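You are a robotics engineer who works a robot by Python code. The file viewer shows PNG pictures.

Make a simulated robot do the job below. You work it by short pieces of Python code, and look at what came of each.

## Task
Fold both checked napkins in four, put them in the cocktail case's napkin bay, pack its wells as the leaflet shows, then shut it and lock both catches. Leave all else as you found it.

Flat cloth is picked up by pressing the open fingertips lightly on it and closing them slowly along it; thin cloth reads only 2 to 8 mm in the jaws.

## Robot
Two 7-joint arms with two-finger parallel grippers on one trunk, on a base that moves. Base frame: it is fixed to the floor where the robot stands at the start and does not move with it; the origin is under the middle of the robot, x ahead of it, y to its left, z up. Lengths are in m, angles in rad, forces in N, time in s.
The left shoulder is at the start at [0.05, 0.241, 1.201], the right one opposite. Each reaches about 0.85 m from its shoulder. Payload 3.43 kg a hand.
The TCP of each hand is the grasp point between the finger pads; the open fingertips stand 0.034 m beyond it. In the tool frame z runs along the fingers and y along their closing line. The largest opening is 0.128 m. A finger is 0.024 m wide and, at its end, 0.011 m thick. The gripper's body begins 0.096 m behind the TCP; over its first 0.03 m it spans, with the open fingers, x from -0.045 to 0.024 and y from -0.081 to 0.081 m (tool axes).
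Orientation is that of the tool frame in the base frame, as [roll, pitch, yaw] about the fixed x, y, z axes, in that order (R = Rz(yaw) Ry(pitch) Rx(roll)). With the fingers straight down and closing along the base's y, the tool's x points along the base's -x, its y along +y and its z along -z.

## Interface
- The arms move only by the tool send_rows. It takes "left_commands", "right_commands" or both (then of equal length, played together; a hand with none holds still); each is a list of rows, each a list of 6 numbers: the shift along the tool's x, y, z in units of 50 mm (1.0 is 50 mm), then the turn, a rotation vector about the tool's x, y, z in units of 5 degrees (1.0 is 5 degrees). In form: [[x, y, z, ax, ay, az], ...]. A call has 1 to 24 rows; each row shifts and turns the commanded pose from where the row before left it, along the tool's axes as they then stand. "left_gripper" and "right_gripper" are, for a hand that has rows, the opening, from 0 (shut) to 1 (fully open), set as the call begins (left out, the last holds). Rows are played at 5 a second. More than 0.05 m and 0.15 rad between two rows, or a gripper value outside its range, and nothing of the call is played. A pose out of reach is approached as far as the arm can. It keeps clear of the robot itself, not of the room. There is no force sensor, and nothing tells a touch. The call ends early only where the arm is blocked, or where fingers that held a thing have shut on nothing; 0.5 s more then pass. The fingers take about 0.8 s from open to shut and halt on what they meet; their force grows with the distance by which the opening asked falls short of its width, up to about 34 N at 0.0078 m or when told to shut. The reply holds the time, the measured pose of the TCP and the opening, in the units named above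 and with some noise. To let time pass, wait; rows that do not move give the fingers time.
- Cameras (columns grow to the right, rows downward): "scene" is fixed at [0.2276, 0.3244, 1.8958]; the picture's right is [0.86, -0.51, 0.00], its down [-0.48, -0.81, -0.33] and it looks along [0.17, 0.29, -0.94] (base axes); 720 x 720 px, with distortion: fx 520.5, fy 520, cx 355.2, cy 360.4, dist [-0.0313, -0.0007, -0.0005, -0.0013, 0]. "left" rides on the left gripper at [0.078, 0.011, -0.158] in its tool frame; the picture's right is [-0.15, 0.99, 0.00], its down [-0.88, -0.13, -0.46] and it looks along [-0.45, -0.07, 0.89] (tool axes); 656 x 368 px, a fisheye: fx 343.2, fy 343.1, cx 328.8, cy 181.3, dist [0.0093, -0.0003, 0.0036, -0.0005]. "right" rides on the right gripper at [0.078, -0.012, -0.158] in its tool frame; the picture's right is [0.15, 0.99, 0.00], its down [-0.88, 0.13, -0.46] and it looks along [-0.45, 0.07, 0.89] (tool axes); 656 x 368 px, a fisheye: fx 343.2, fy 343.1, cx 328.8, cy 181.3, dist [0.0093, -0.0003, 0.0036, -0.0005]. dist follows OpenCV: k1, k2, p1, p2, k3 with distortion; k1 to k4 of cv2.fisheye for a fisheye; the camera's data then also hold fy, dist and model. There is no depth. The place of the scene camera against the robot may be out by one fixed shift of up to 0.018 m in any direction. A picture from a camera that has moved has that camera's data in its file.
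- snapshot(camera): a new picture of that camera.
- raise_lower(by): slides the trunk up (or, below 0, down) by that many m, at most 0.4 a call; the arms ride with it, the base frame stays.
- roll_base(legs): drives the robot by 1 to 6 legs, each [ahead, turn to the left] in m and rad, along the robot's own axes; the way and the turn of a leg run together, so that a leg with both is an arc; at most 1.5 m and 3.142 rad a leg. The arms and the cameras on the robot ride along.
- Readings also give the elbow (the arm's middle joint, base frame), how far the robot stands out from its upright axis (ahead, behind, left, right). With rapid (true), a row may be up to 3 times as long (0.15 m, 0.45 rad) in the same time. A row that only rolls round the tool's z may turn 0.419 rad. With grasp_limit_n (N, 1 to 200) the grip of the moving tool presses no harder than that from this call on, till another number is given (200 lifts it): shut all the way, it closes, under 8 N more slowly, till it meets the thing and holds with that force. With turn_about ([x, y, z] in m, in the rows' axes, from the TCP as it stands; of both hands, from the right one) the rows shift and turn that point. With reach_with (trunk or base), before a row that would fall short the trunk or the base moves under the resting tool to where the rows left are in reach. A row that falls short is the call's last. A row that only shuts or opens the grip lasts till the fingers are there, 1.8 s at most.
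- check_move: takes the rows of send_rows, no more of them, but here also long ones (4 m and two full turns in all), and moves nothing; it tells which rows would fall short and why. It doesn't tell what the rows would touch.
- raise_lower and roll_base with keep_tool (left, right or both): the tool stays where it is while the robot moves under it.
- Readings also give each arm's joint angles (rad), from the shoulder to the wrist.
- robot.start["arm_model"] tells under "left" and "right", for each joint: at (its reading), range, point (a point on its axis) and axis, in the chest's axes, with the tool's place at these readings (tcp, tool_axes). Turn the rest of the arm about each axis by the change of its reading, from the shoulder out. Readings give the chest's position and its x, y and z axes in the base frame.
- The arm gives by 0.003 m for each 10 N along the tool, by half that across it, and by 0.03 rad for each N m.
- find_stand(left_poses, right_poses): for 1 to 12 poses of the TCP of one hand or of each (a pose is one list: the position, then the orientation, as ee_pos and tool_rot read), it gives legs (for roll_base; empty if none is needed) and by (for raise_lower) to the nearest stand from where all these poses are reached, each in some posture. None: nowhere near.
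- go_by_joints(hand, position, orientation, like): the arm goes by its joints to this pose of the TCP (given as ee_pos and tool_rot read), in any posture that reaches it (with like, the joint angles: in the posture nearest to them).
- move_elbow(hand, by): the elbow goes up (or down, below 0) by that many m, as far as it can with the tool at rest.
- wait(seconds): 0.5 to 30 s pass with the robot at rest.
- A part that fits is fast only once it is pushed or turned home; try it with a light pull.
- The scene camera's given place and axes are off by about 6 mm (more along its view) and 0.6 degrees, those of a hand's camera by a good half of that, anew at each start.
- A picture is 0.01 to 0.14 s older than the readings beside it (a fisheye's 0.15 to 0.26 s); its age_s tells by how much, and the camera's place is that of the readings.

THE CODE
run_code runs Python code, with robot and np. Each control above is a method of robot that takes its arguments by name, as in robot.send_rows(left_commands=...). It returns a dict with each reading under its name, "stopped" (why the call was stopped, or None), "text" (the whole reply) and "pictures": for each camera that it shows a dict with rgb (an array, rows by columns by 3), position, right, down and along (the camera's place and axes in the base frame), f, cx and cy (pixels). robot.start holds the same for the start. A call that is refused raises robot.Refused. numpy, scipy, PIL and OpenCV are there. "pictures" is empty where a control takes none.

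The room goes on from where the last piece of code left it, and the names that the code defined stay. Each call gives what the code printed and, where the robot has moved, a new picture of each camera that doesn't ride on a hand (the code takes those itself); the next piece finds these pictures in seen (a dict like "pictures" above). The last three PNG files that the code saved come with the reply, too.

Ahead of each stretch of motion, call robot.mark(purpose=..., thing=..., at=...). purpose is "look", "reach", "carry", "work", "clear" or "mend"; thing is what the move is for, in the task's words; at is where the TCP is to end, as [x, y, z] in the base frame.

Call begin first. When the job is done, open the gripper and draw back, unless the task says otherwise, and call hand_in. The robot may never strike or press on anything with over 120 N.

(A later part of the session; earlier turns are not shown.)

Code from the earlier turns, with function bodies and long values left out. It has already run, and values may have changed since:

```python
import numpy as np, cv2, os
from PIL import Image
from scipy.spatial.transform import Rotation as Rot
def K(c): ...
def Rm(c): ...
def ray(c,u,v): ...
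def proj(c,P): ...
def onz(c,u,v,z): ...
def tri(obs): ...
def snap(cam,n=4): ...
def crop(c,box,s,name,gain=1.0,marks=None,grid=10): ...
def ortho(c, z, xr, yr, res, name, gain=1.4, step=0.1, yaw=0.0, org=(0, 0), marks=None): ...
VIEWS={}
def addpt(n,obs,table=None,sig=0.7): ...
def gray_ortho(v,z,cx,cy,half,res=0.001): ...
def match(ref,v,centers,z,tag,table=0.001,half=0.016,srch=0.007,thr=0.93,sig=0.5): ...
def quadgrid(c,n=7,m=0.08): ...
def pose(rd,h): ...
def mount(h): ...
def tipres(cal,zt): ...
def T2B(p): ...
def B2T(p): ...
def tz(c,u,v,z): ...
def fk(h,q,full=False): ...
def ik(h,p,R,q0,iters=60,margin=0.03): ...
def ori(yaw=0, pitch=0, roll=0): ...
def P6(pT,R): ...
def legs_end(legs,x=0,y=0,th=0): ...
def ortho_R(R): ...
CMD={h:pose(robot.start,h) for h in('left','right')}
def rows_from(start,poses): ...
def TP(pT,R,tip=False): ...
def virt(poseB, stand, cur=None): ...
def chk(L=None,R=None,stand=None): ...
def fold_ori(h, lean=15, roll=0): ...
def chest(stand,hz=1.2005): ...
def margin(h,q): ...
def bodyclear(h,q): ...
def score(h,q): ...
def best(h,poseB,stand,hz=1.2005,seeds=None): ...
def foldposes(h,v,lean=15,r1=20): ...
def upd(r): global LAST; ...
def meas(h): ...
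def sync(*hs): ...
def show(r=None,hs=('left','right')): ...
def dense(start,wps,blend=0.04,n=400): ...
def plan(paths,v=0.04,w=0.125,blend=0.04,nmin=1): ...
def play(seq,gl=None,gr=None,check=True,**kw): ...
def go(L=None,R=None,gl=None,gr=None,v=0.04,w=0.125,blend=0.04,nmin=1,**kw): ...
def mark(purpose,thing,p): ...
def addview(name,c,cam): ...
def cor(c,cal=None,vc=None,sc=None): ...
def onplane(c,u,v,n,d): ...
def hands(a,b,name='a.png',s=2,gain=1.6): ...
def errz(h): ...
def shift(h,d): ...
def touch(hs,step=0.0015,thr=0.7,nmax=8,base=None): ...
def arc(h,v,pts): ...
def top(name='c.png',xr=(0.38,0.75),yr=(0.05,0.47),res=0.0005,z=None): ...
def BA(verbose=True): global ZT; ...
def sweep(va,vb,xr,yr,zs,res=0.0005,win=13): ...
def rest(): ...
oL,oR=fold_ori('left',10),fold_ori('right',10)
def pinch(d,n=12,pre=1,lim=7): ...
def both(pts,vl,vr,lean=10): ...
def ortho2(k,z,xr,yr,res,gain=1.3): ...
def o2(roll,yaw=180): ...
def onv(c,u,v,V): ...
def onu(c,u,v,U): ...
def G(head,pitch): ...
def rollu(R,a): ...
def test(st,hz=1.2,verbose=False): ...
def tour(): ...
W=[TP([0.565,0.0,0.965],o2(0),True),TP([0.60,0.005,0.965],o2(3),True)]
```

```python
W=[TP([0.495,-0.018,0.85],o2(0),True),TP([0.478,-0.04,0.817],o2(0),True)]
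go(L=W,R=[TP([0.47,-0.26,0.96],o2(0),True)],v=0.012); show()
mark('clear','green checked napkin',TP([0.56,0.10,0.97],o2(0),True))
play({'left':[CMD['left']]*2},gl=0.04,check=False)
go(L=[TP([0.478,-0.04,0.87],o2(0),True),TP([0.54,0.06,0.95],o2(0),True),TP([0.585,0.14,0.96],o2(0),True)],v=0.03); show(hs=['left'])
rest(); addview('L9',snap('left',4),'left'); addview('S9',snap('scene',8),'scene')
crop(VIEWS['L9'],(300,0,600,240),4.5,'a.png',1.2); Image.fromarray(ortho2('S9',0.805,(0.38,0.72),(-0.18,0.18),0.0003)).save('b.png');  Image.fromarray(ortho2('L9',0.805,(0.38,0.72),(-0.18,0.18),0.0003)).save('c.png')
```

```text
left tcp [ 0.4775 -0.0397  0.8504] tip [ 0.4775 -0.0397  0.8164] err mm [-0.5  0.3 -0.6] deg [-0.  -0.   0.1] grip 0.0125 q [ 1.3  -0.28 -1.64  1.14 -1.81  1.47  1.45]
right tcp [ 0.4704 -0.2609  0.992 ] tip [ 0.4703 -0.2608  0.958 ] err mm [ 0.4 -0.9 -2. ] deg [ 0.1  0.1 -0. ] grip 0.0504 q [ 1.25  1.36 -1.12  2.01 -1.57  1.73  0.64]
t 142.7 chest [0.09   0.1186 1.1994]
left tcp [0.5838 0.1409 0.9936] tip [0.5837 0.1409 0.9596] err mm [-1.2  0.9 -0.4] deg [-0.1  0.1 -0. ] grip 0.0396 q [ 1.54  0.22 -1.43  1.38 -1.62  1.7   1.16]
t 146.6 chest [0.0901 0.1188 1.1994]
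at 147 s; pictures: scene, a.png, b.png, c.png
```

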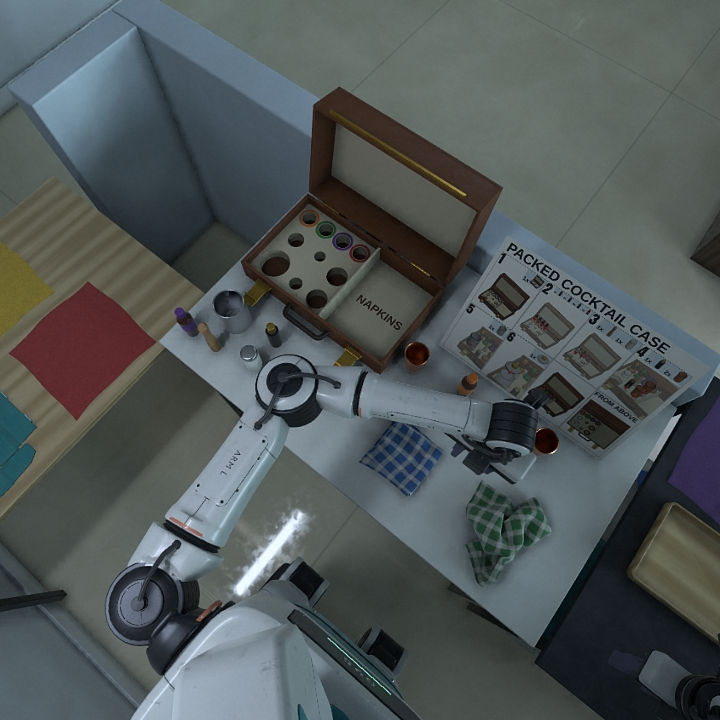

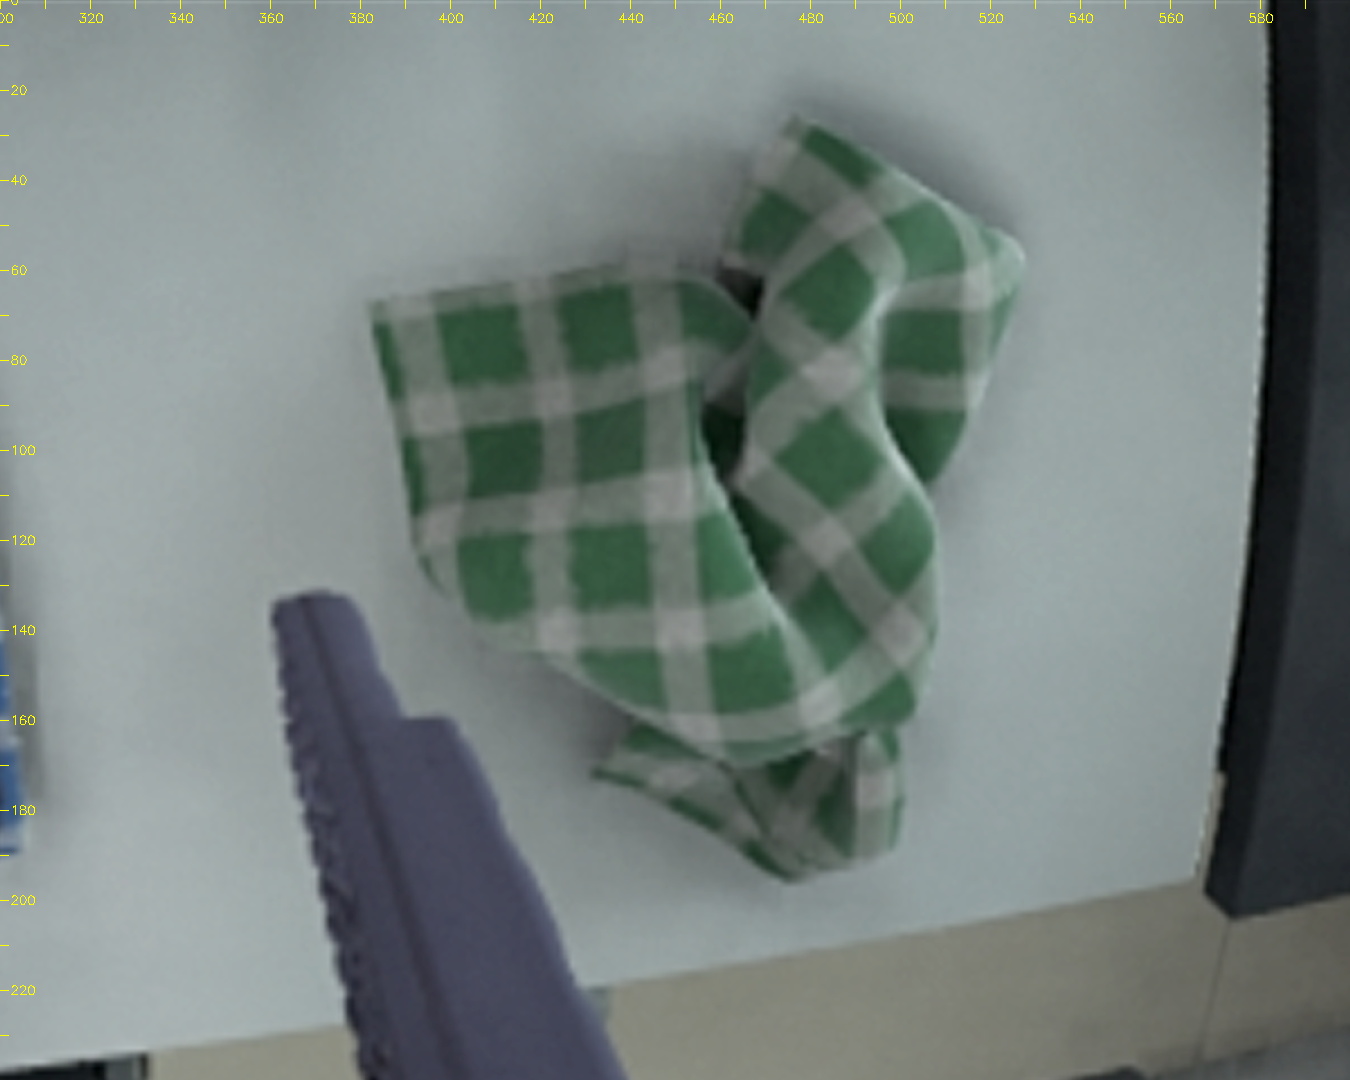

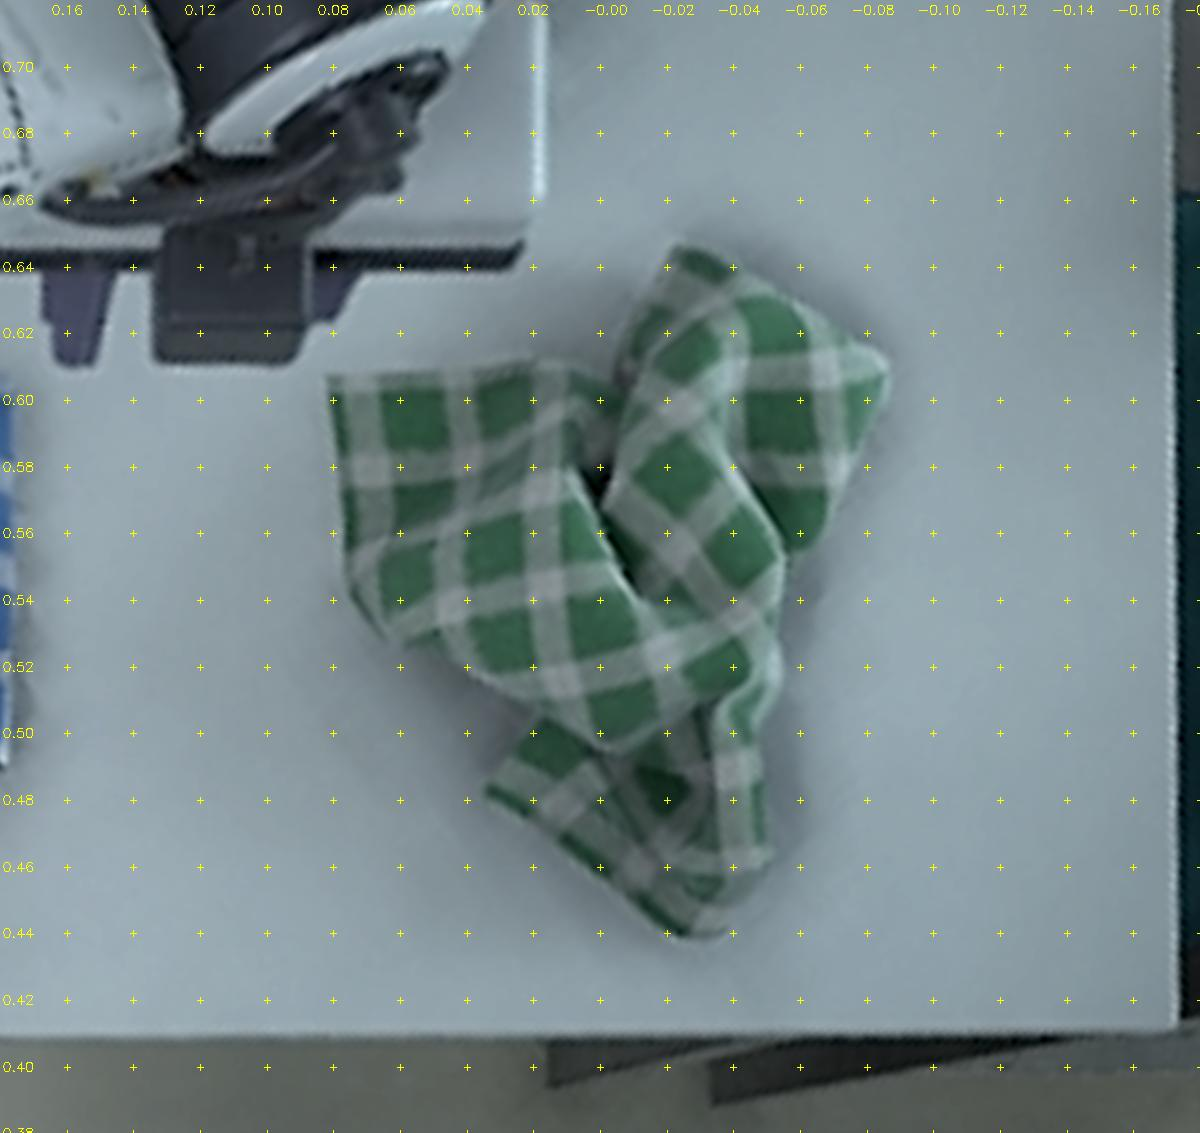

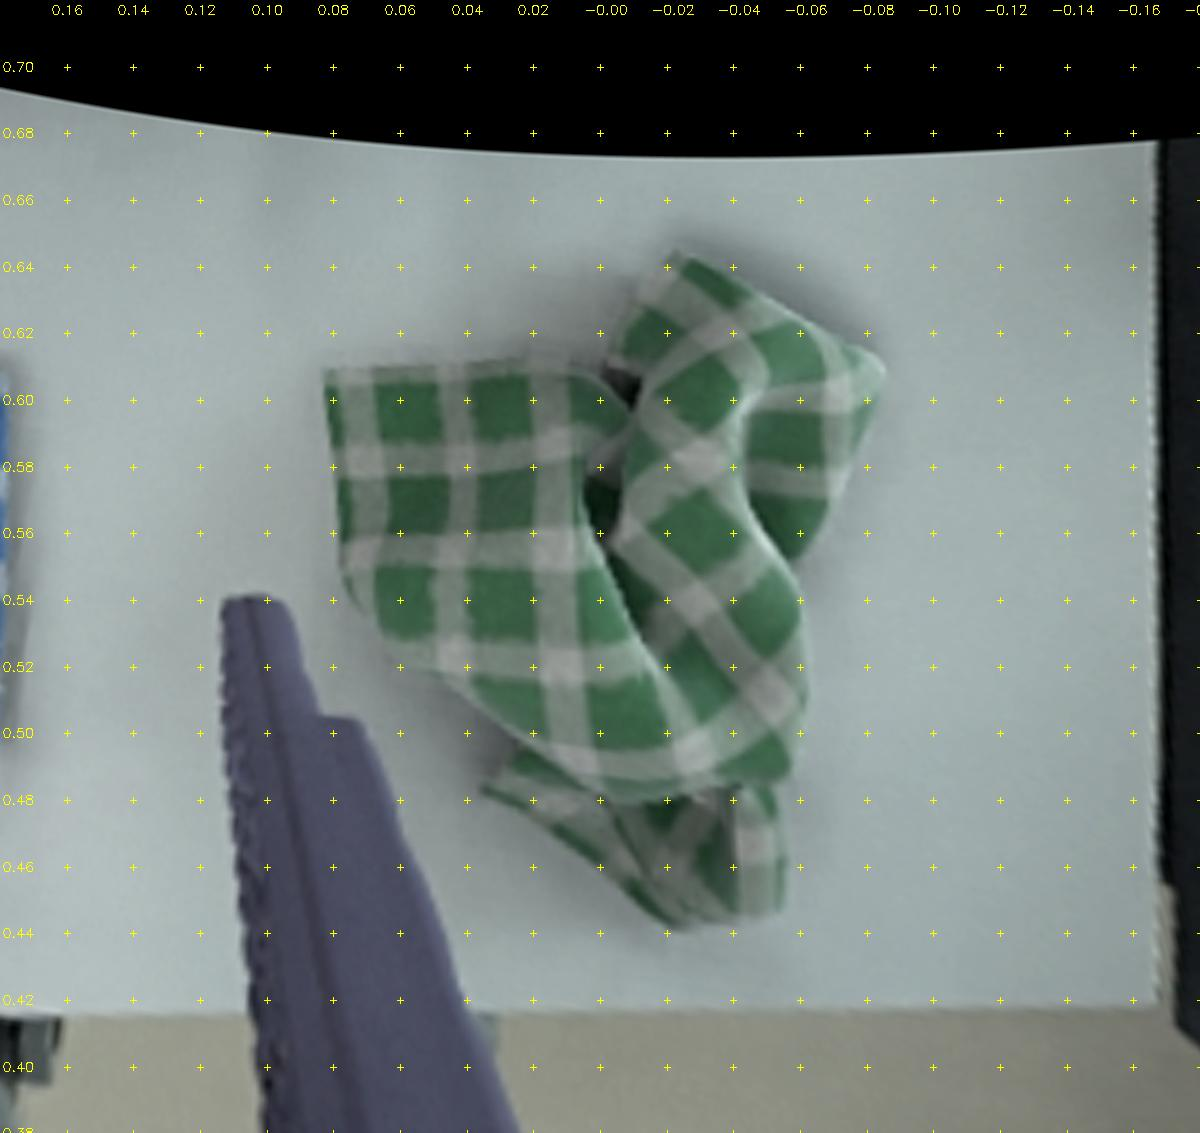

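```python
def yawed(R,a): return Rot.from_euler('z',a,degrees=True).as_matrix()@R
oLg=yawed(fold_ori('left',15),2); oRg=yawed(fold_ori('right',15),15)
hl=TP([0.568,0.044,0.865],oLg,True); hr=TP([0.608,-0.061,0.865],oRg,True)
mark('mend','green checked napkin',hl)
WL=[TP([0.575,0.09,0.92],ori(110,-10),True),hl]; WR=[TP([0.56,-0.14,0.93],ori(-105,-10),True),hr]
print(chk(WL+[TP([0.568,0.044,0.804],oLg,True)],WR+[TP([0.608,-0.061,0.804],oRg,True)])['text'])
go(WL,WR,gl=0.04,gr=0.036,v=0.035,w=0.14); show()
rest(); addview('La',snap('left',3),'left'); addview('Ra',snap('right',3),'right')
def tips(h,P=None,g=0.04):
    p,R=P or CMD[h]; return [p+R@np.array([a,b*g/2,0.034]) for a in(-.012,0.012) for b in(-1,1)]
a=crop(VIEWS['La'],(180,0,480,220),4,None,1.2,marks=proj(cor('La'),tips('left',TP([0.568,0.044,0.806],oLg,True))))
b=crop(VIEWS['Ra'],(180,0,480,220),4,None,1.0,marks=proj(cor('Ra'),tips('right',TP([0.608,-0.061,0.806],oRg,True),0.036)))
Image.fromarray(np.vstack([a,b])).save('a.png')
```

```text
every row is in reach
left tcp [0.5664 0.0535 0.8971] tip [0.5667 0.0448 0.8642] err mm [-1.3  0.7 -0.7] deg [ 0.1 -0.1 -0.2] grip 0.0396 q [ 1.35  0.16 -1.5   1.38 -1.71  1.32 -0.33]
right tcp [ 0.6106 -0.0692  0.8964] tip [ 0.6083 -0.0607  0.8636] err mm [ 0.3  0.3 -1.4] deg [-0.   0.1  0. ] grip 0.0355 q [ 1.22  0.67 -1.25  1.4  -1.62  1.51 -1.16]
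t 150.8 chest [0.0899 0.1188 1.1985]
at 151 s; pictures: scene, a.png
```

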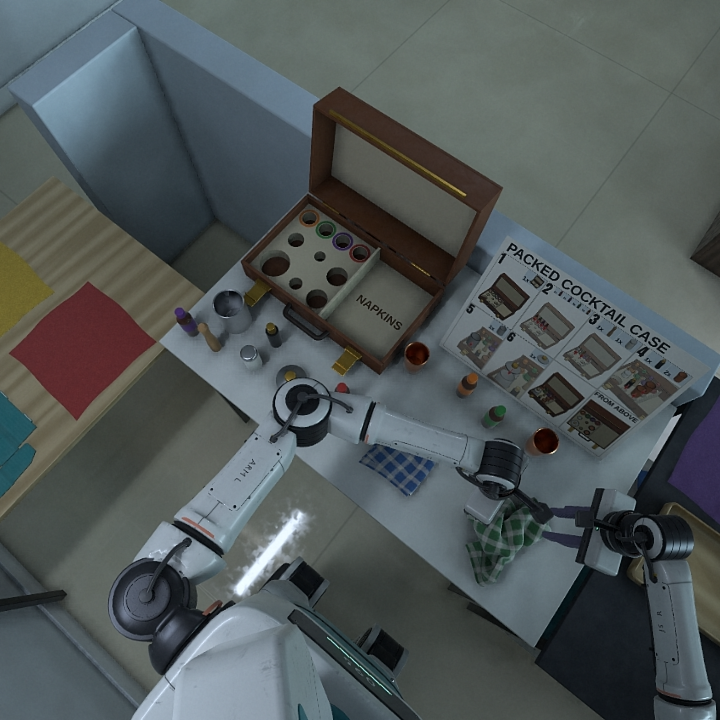

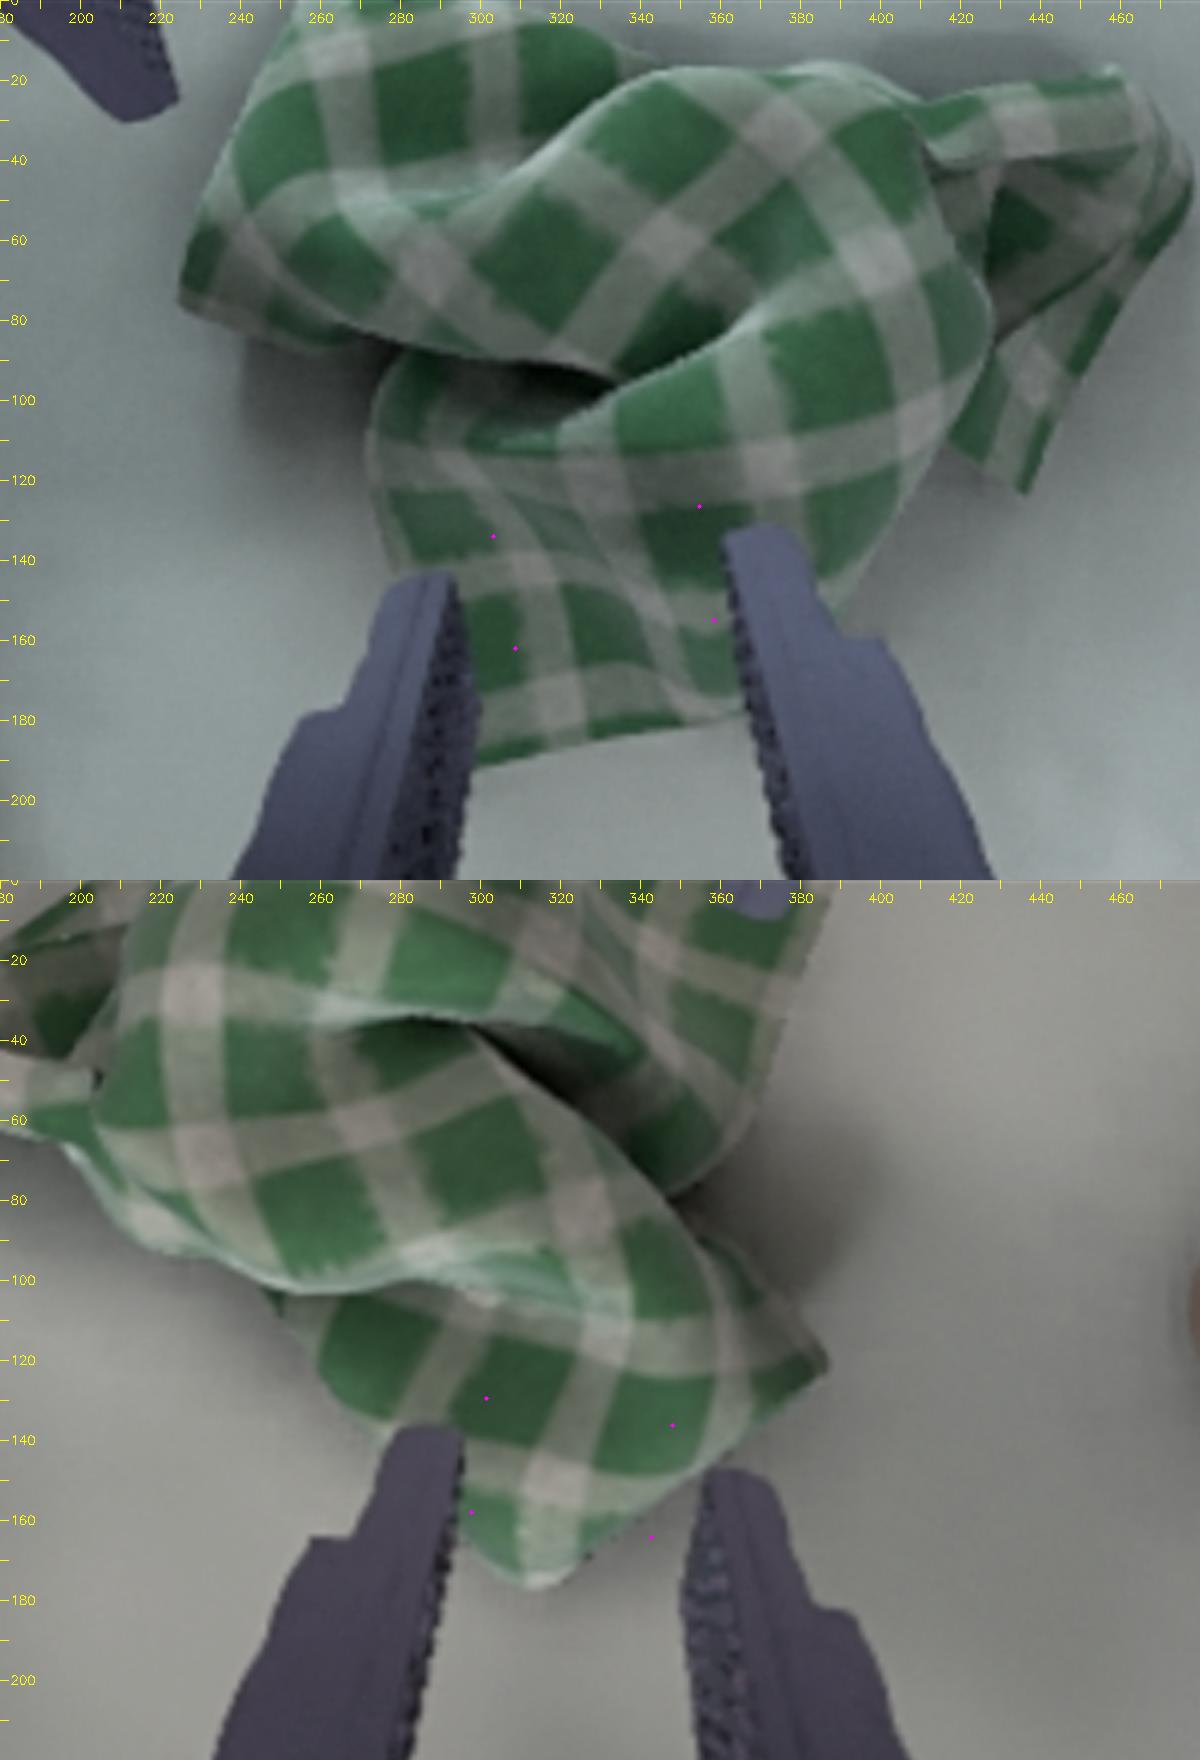

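```python
import inspect
show()
```

```text
left tcp [0.5666 0.0533 0.8976] tip [0.5669 0.0446 0.8647] err mm [-1.1  0.5 -0.2] deg [ 0.1 -0.1 -0.2] grip 0.0396 q [ 1.35  0.16 -1.49  1.38 -1.71  1.32 -0.33]
right tcp [ 0.6107 -0.0697  0.8961] tip [ 0.6084 -0.0612  0.8633] err mm [ 0.4 -0.2 -1.7] deg [ 0.  -0.  -0.1] grip 0.0355 q [ 1.22  0.67 -1.25  1.4  -1.62  1.51 -1.16]
t 151.3 chest [0.0901 0.1187 1.1985]
at 151 s; pictures: none, as the robot has not moved
```

```python
addview('La',snap('left',3),'left'); addview('Ra',snap('right',3),'right')
PL=TP([0.574,0.044,0.804],oLg,True); PR=TP([0.608,-0.056,0.804],oRg,True)
mk={'La':proj(cor('La'),np.array(tips('left',PL,0.04))) if False else None}
def pj(v,pts): return np.array([proj(cor(v),p) for p in pts]).reshape(-1,2)
a=crop(VIEWS['La'],(0,0,656,368),2,None,1.6,marks=pj('La',tips('left',PL,0.04)),grid=20)
b=crop(VIEWS['Ra'],(0,0,656,368),2,None,1.6,marks=pj('Ra',tips('right',PR,0.036)),grid=20)
Image.fromarray(np.vstack([a,b])).save('a.png')
top('c.png',(0.38,0.80),(-0.18,0.36),0.0006)
Image.fromarray(VIEWS['S']['rgb']).save('s.png')
```

```text
at 151 s; pictures: a.png, c.png, s.png
```

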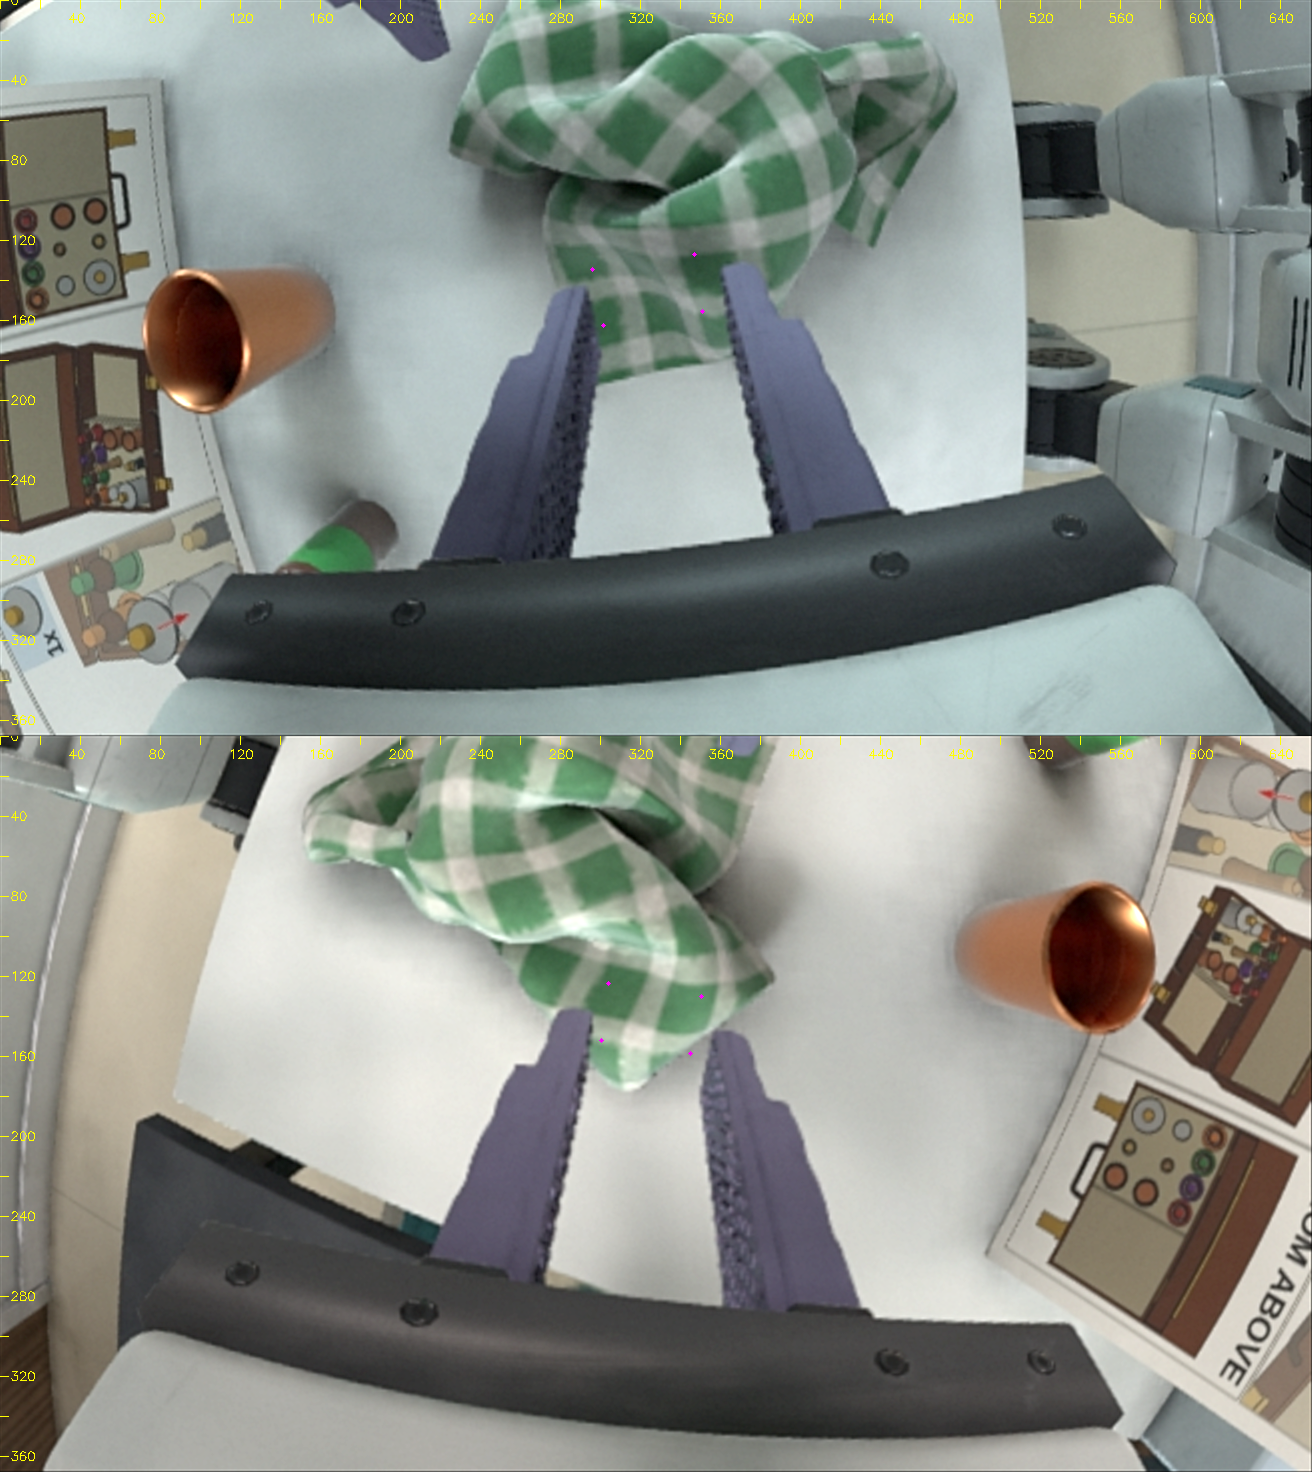

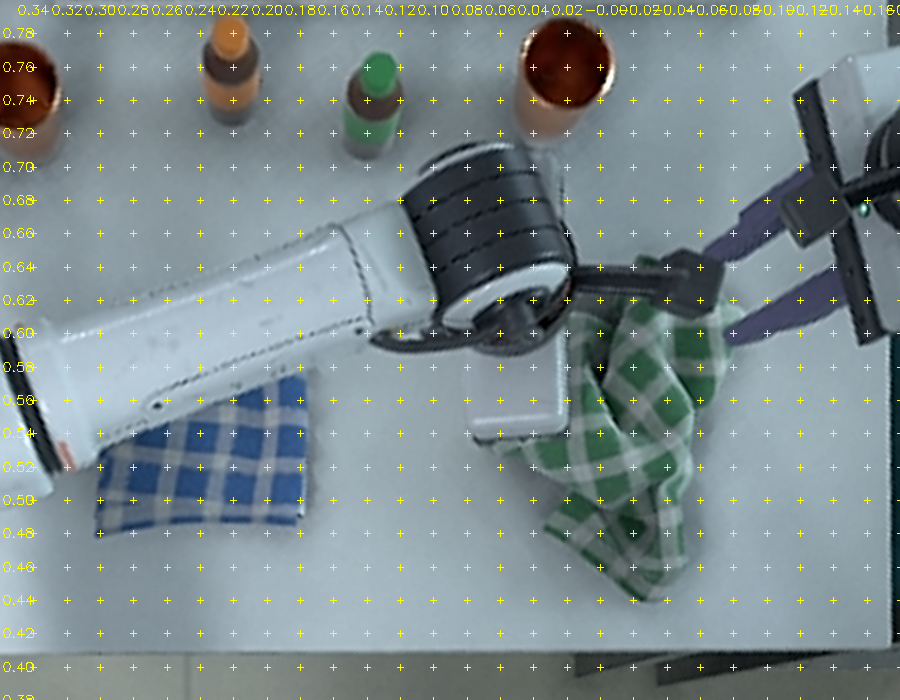

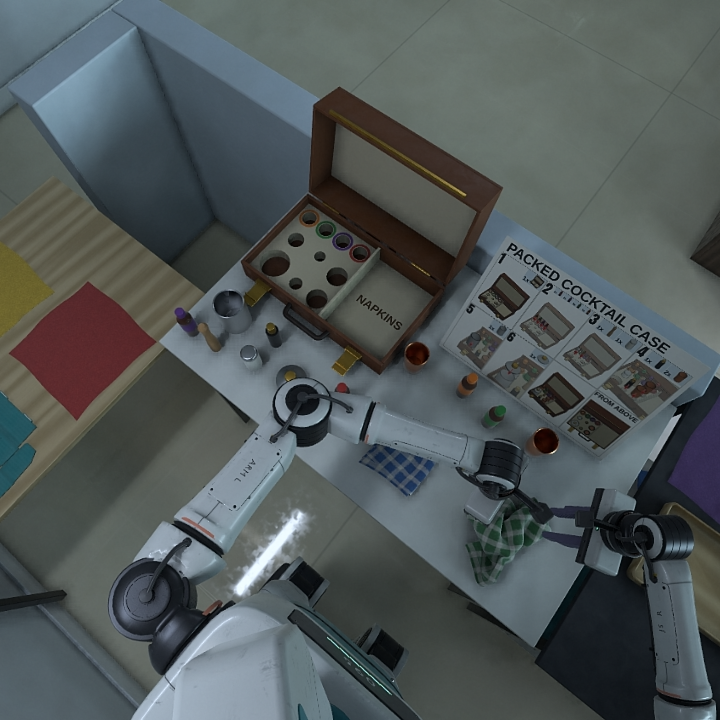

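```python
PL=TP([0.574,0.044,0.8045],oLg,True); PR=TP([0.608,-0.056,0.8055],oRg,True)
mark('reach','green checked napkin',PL)
go(L=[TP([0.574,0.044,0.83],oLg,True),PL],R=[TP([0.608,-0.056,0.83],oRg,True),PR],v=0.015)
show(); rest()
addview('La',snap('left',3),'left'); addview('Ra',snap('right',3),'right'); hands('La','Ra')
print(errz('left'),errz('right'))
```

```text
left tcp [0.5723 0.0529 0.8378] tip [0.5726 0.0442 0.8049] err mm [-1.4  0.1  0.5] deg [ 0.1 -0.1 -0.2] grip 0.0396 q [ 1.25  0.13 -1.55  1.28 -1.77  1.23 -0.4 ]
right tcp [ 0.6104 -0.0647  0.8381] tip [ 0.6081 -0.0562  0.8053] err mm [ 0.1 -0.2 -0.2] deg [ 0.  -0.  -0.1] grip 0.0355 q [ 1.13  0.64 -1.28  1.33 -1.67  1.41 -1.2 ]
t 152.9 chest [0.0897 0.1189 1.1986]
0.45852190617168276 -0.34147809382834016
at 153 s; pictures: scene, a.png
```

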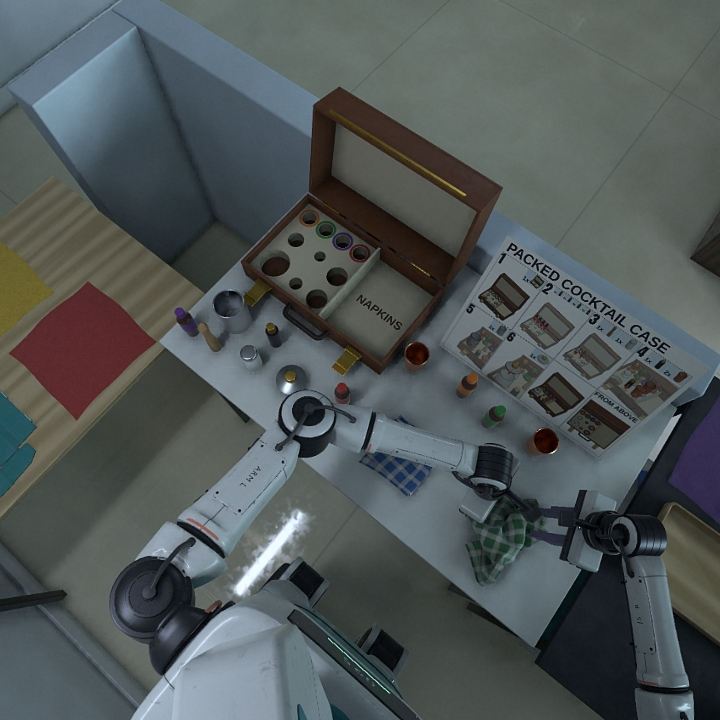

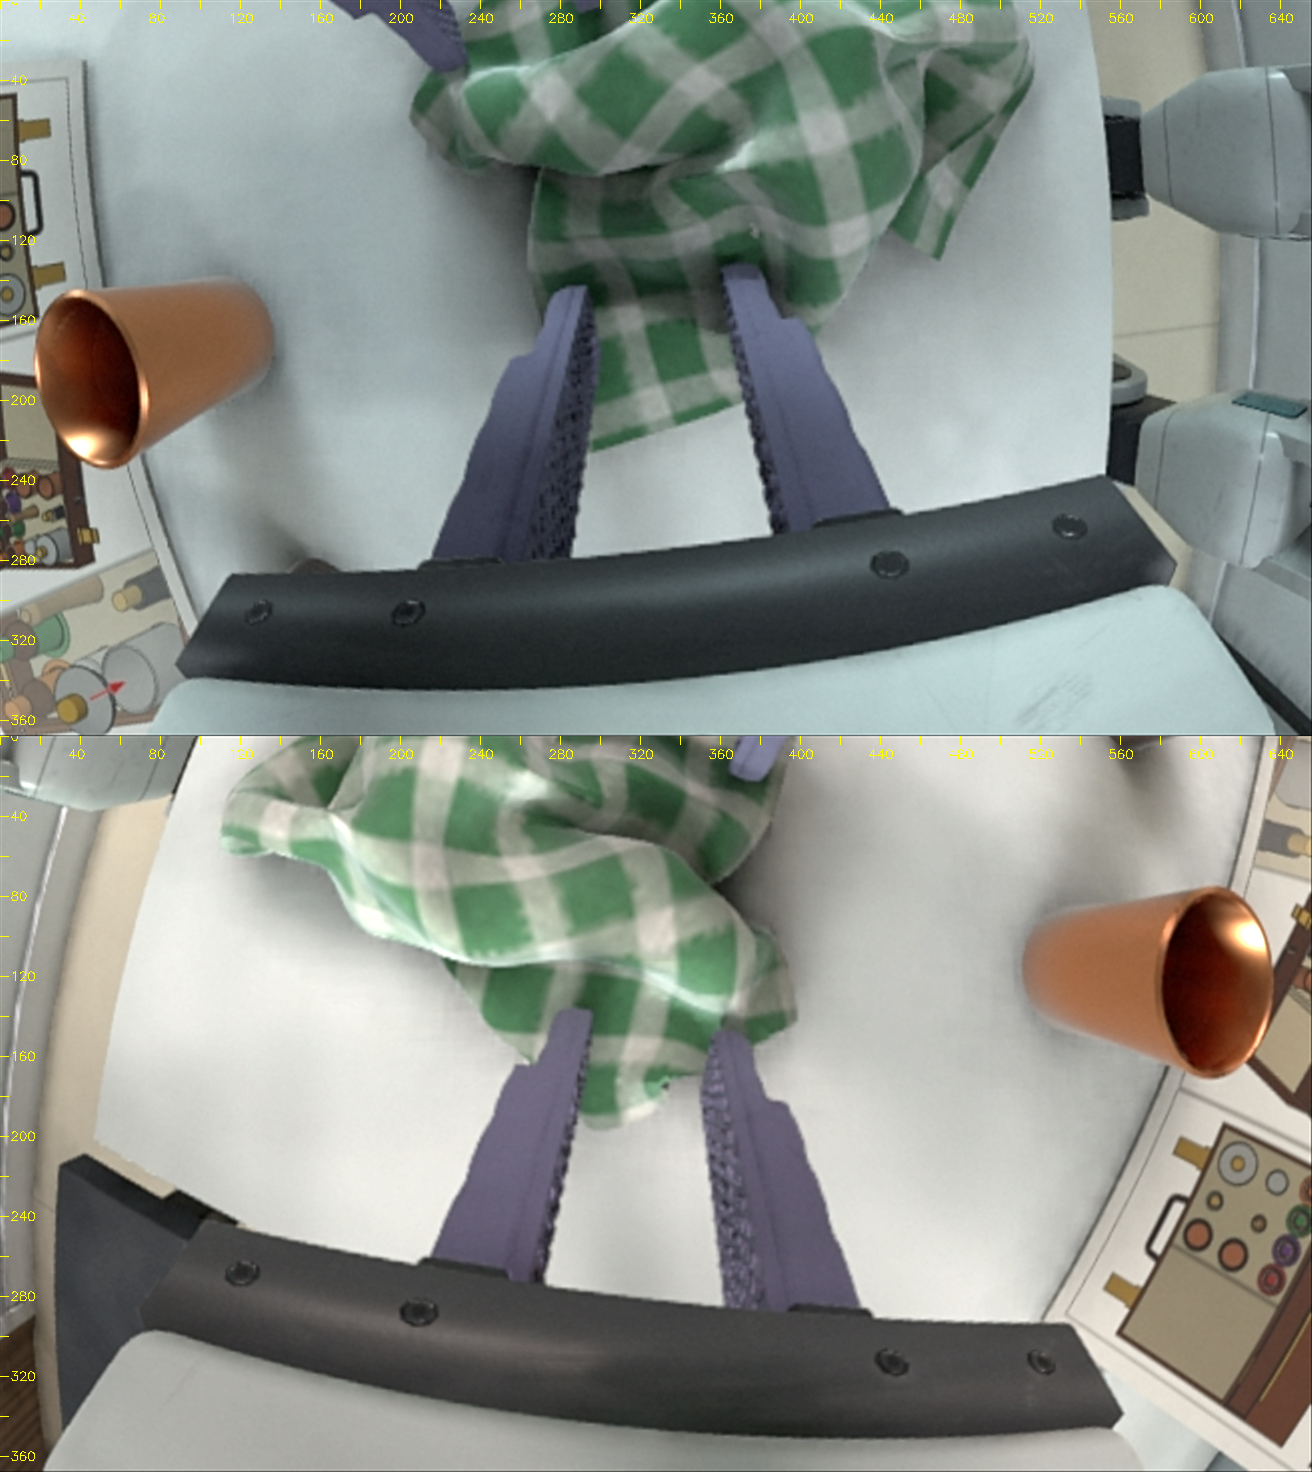

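```python
mark('reach','green checked napkin',shift('left',[0,0,-0.0015]))
seq={'left':[shift('left',[0,0,-0.0015])],'right':[shift('right',[0,0,-0.001])]}
play(seq,check=False)
print(errz('left'),errz('right'))
pinch({'left':[0,0,0.0003],'right':[0,0,0.0003]},n=14,pre=1,lim=7)
show(); rest(); show()
addview('La',snap('left',3),'left'); addview('Ra',snap('right',3),'right'); hands('La','Ra')
```

```text
1.2585219061715947 0.6585219061716607
left tcp [0.5718 0.0531 0.8367] tip [0.5723 0.0443 0.8039] err mm [-1.9  0.3  0.6] deg [-0.  -0.2 -0. ] grip 0.0022 q [ 1.25  0.13 -1.55  1.29 -1.77  1.22 -0.39]
right tcp [ 0.6107 -0.0651  0.838 ] tip [ 0.6084 -0.0566  0.8052] err mm [ 0.5 -0.6  0.4] deg [ 0.1  0.1 -0.1] grip 0.0024 q [ 1.13  0.63 -1.28  1.33 -1.67  1.41 -1.21]
t 159.6 chest [0.0895 0.1188 1.1985]
left tcp [0.5718 0.0531 0.8367] tip [0.5723 0.0443 0.8039] err mm [-1.9  0.3  0.6] deg [-0.  -0.2 -0. ] grip 0.0022 q [ 1.25  0.13 -1.55  1.29 -1.77  1.22 -0.39]
right tcp [ 0.6107 -0.0651  0.838 ] tip [ 0.6084 -0.0566  0.8052] err mm [ 0.5 -0.6  0.4] deg [ 0.1  0.1 -0.1] grip 0.0024 q [ 1.13  0.63 -1.28  1.33 -1.67  1.41 -1.21]
t 160.1 chest [0.0895 0.1188 1.1985]
at 160 s; pictures: scene, a.png
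```

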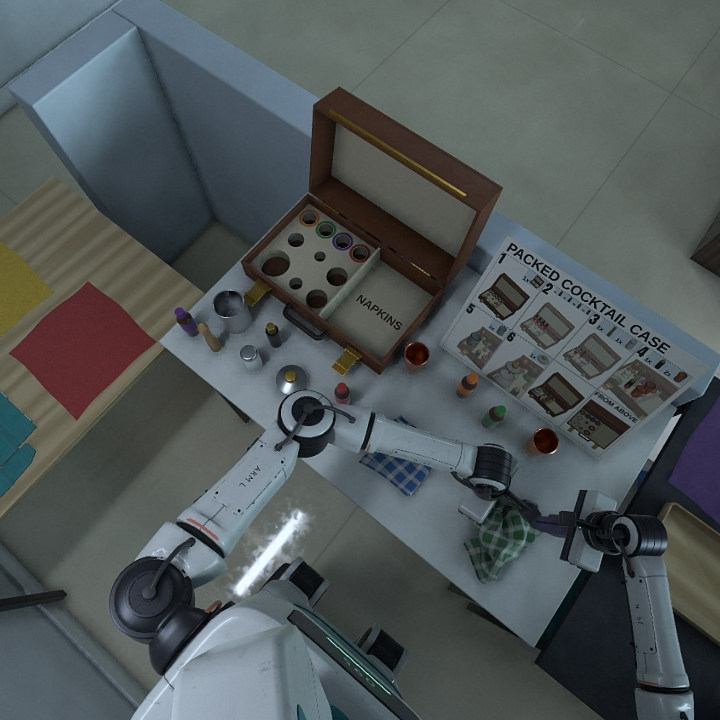

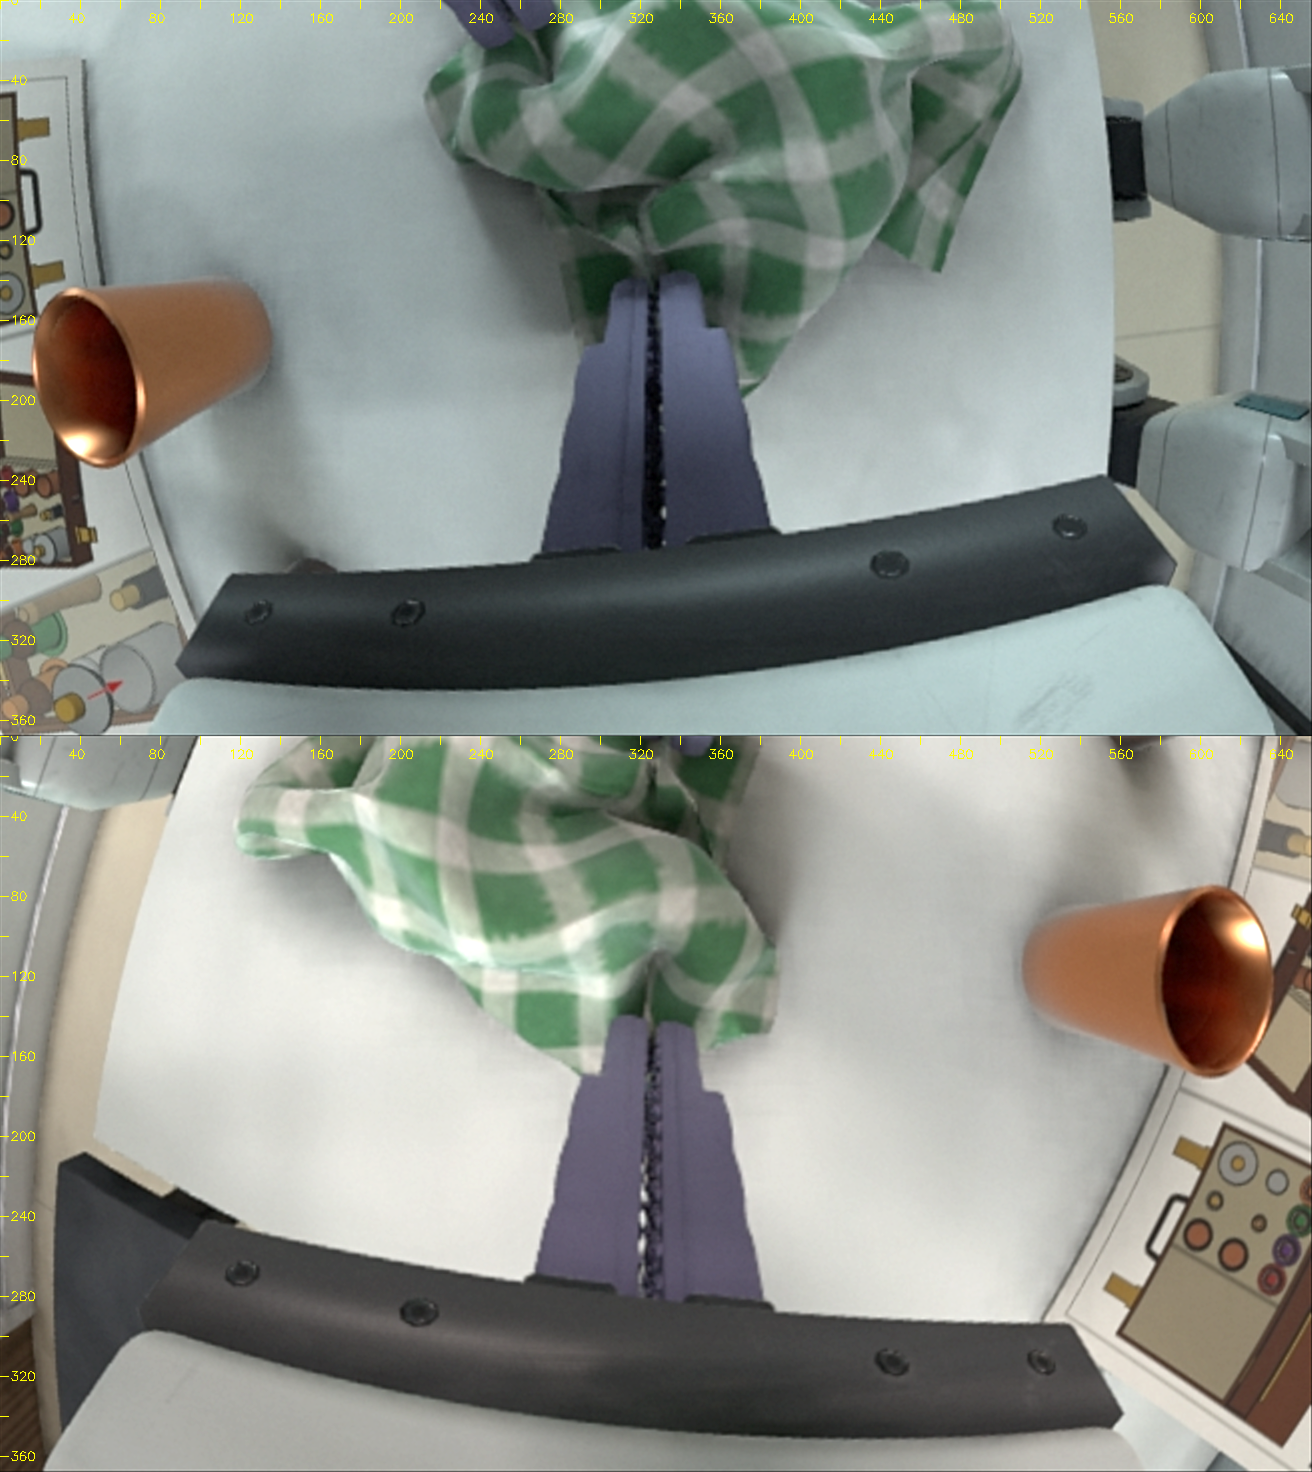

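```python
Lp=[TP([0.565,0.06,0.88],oLg,True),TP([0.50,0.10,1.04],oL,True)]
Rp=[TP([0.59,-0.058,0.88],oRg,True),TP([0.50,-0.06,1.04],oR,True)]
c=chk(Lp,Rp); print(c['text'][:300])
mark('mend','green checked napkin',Lp[-1])
go(L=Lp,R=Rp,v=0.022,grasp_limit_n=15,gl=0,gr=0)
show(); rest()
addview('La',snap('left',3),'left'); addview('Ra',snap('right',3),'right'); hands('La','Ra')
addview('S',snap('scene',3),'scene'); crop(VIEWS['S'],(380,400,640,660),4,'c.png',1.6)
```

```text
every row is in reach
left tcp [0.4986 0.1065 1.0734] tip [0.4986 0.1006 1.0399] err mm [-1.4  0.6 -0.1] deg [-0.   0.1 -0. ] grip 0.0019 q [ 1.64  0.3  -1.31  1.71 -1.44  1.66 -0.13]
right tcp [ 0.5004 -0.0665  1.0716] tip [ 0.5003 -0.0606  1.0381] err mm [ 0.4 -0.6 -1.9] deg [0.1 0.1 0. ] grip 0.0024 q [ 1.47  0.85 -1.09  1.95 -1.4   1.82 -0.45]
t 163.4 chest [0.09   0.1186 1.1985]
at 165 s; pictures: scene, a.png, c.png
```

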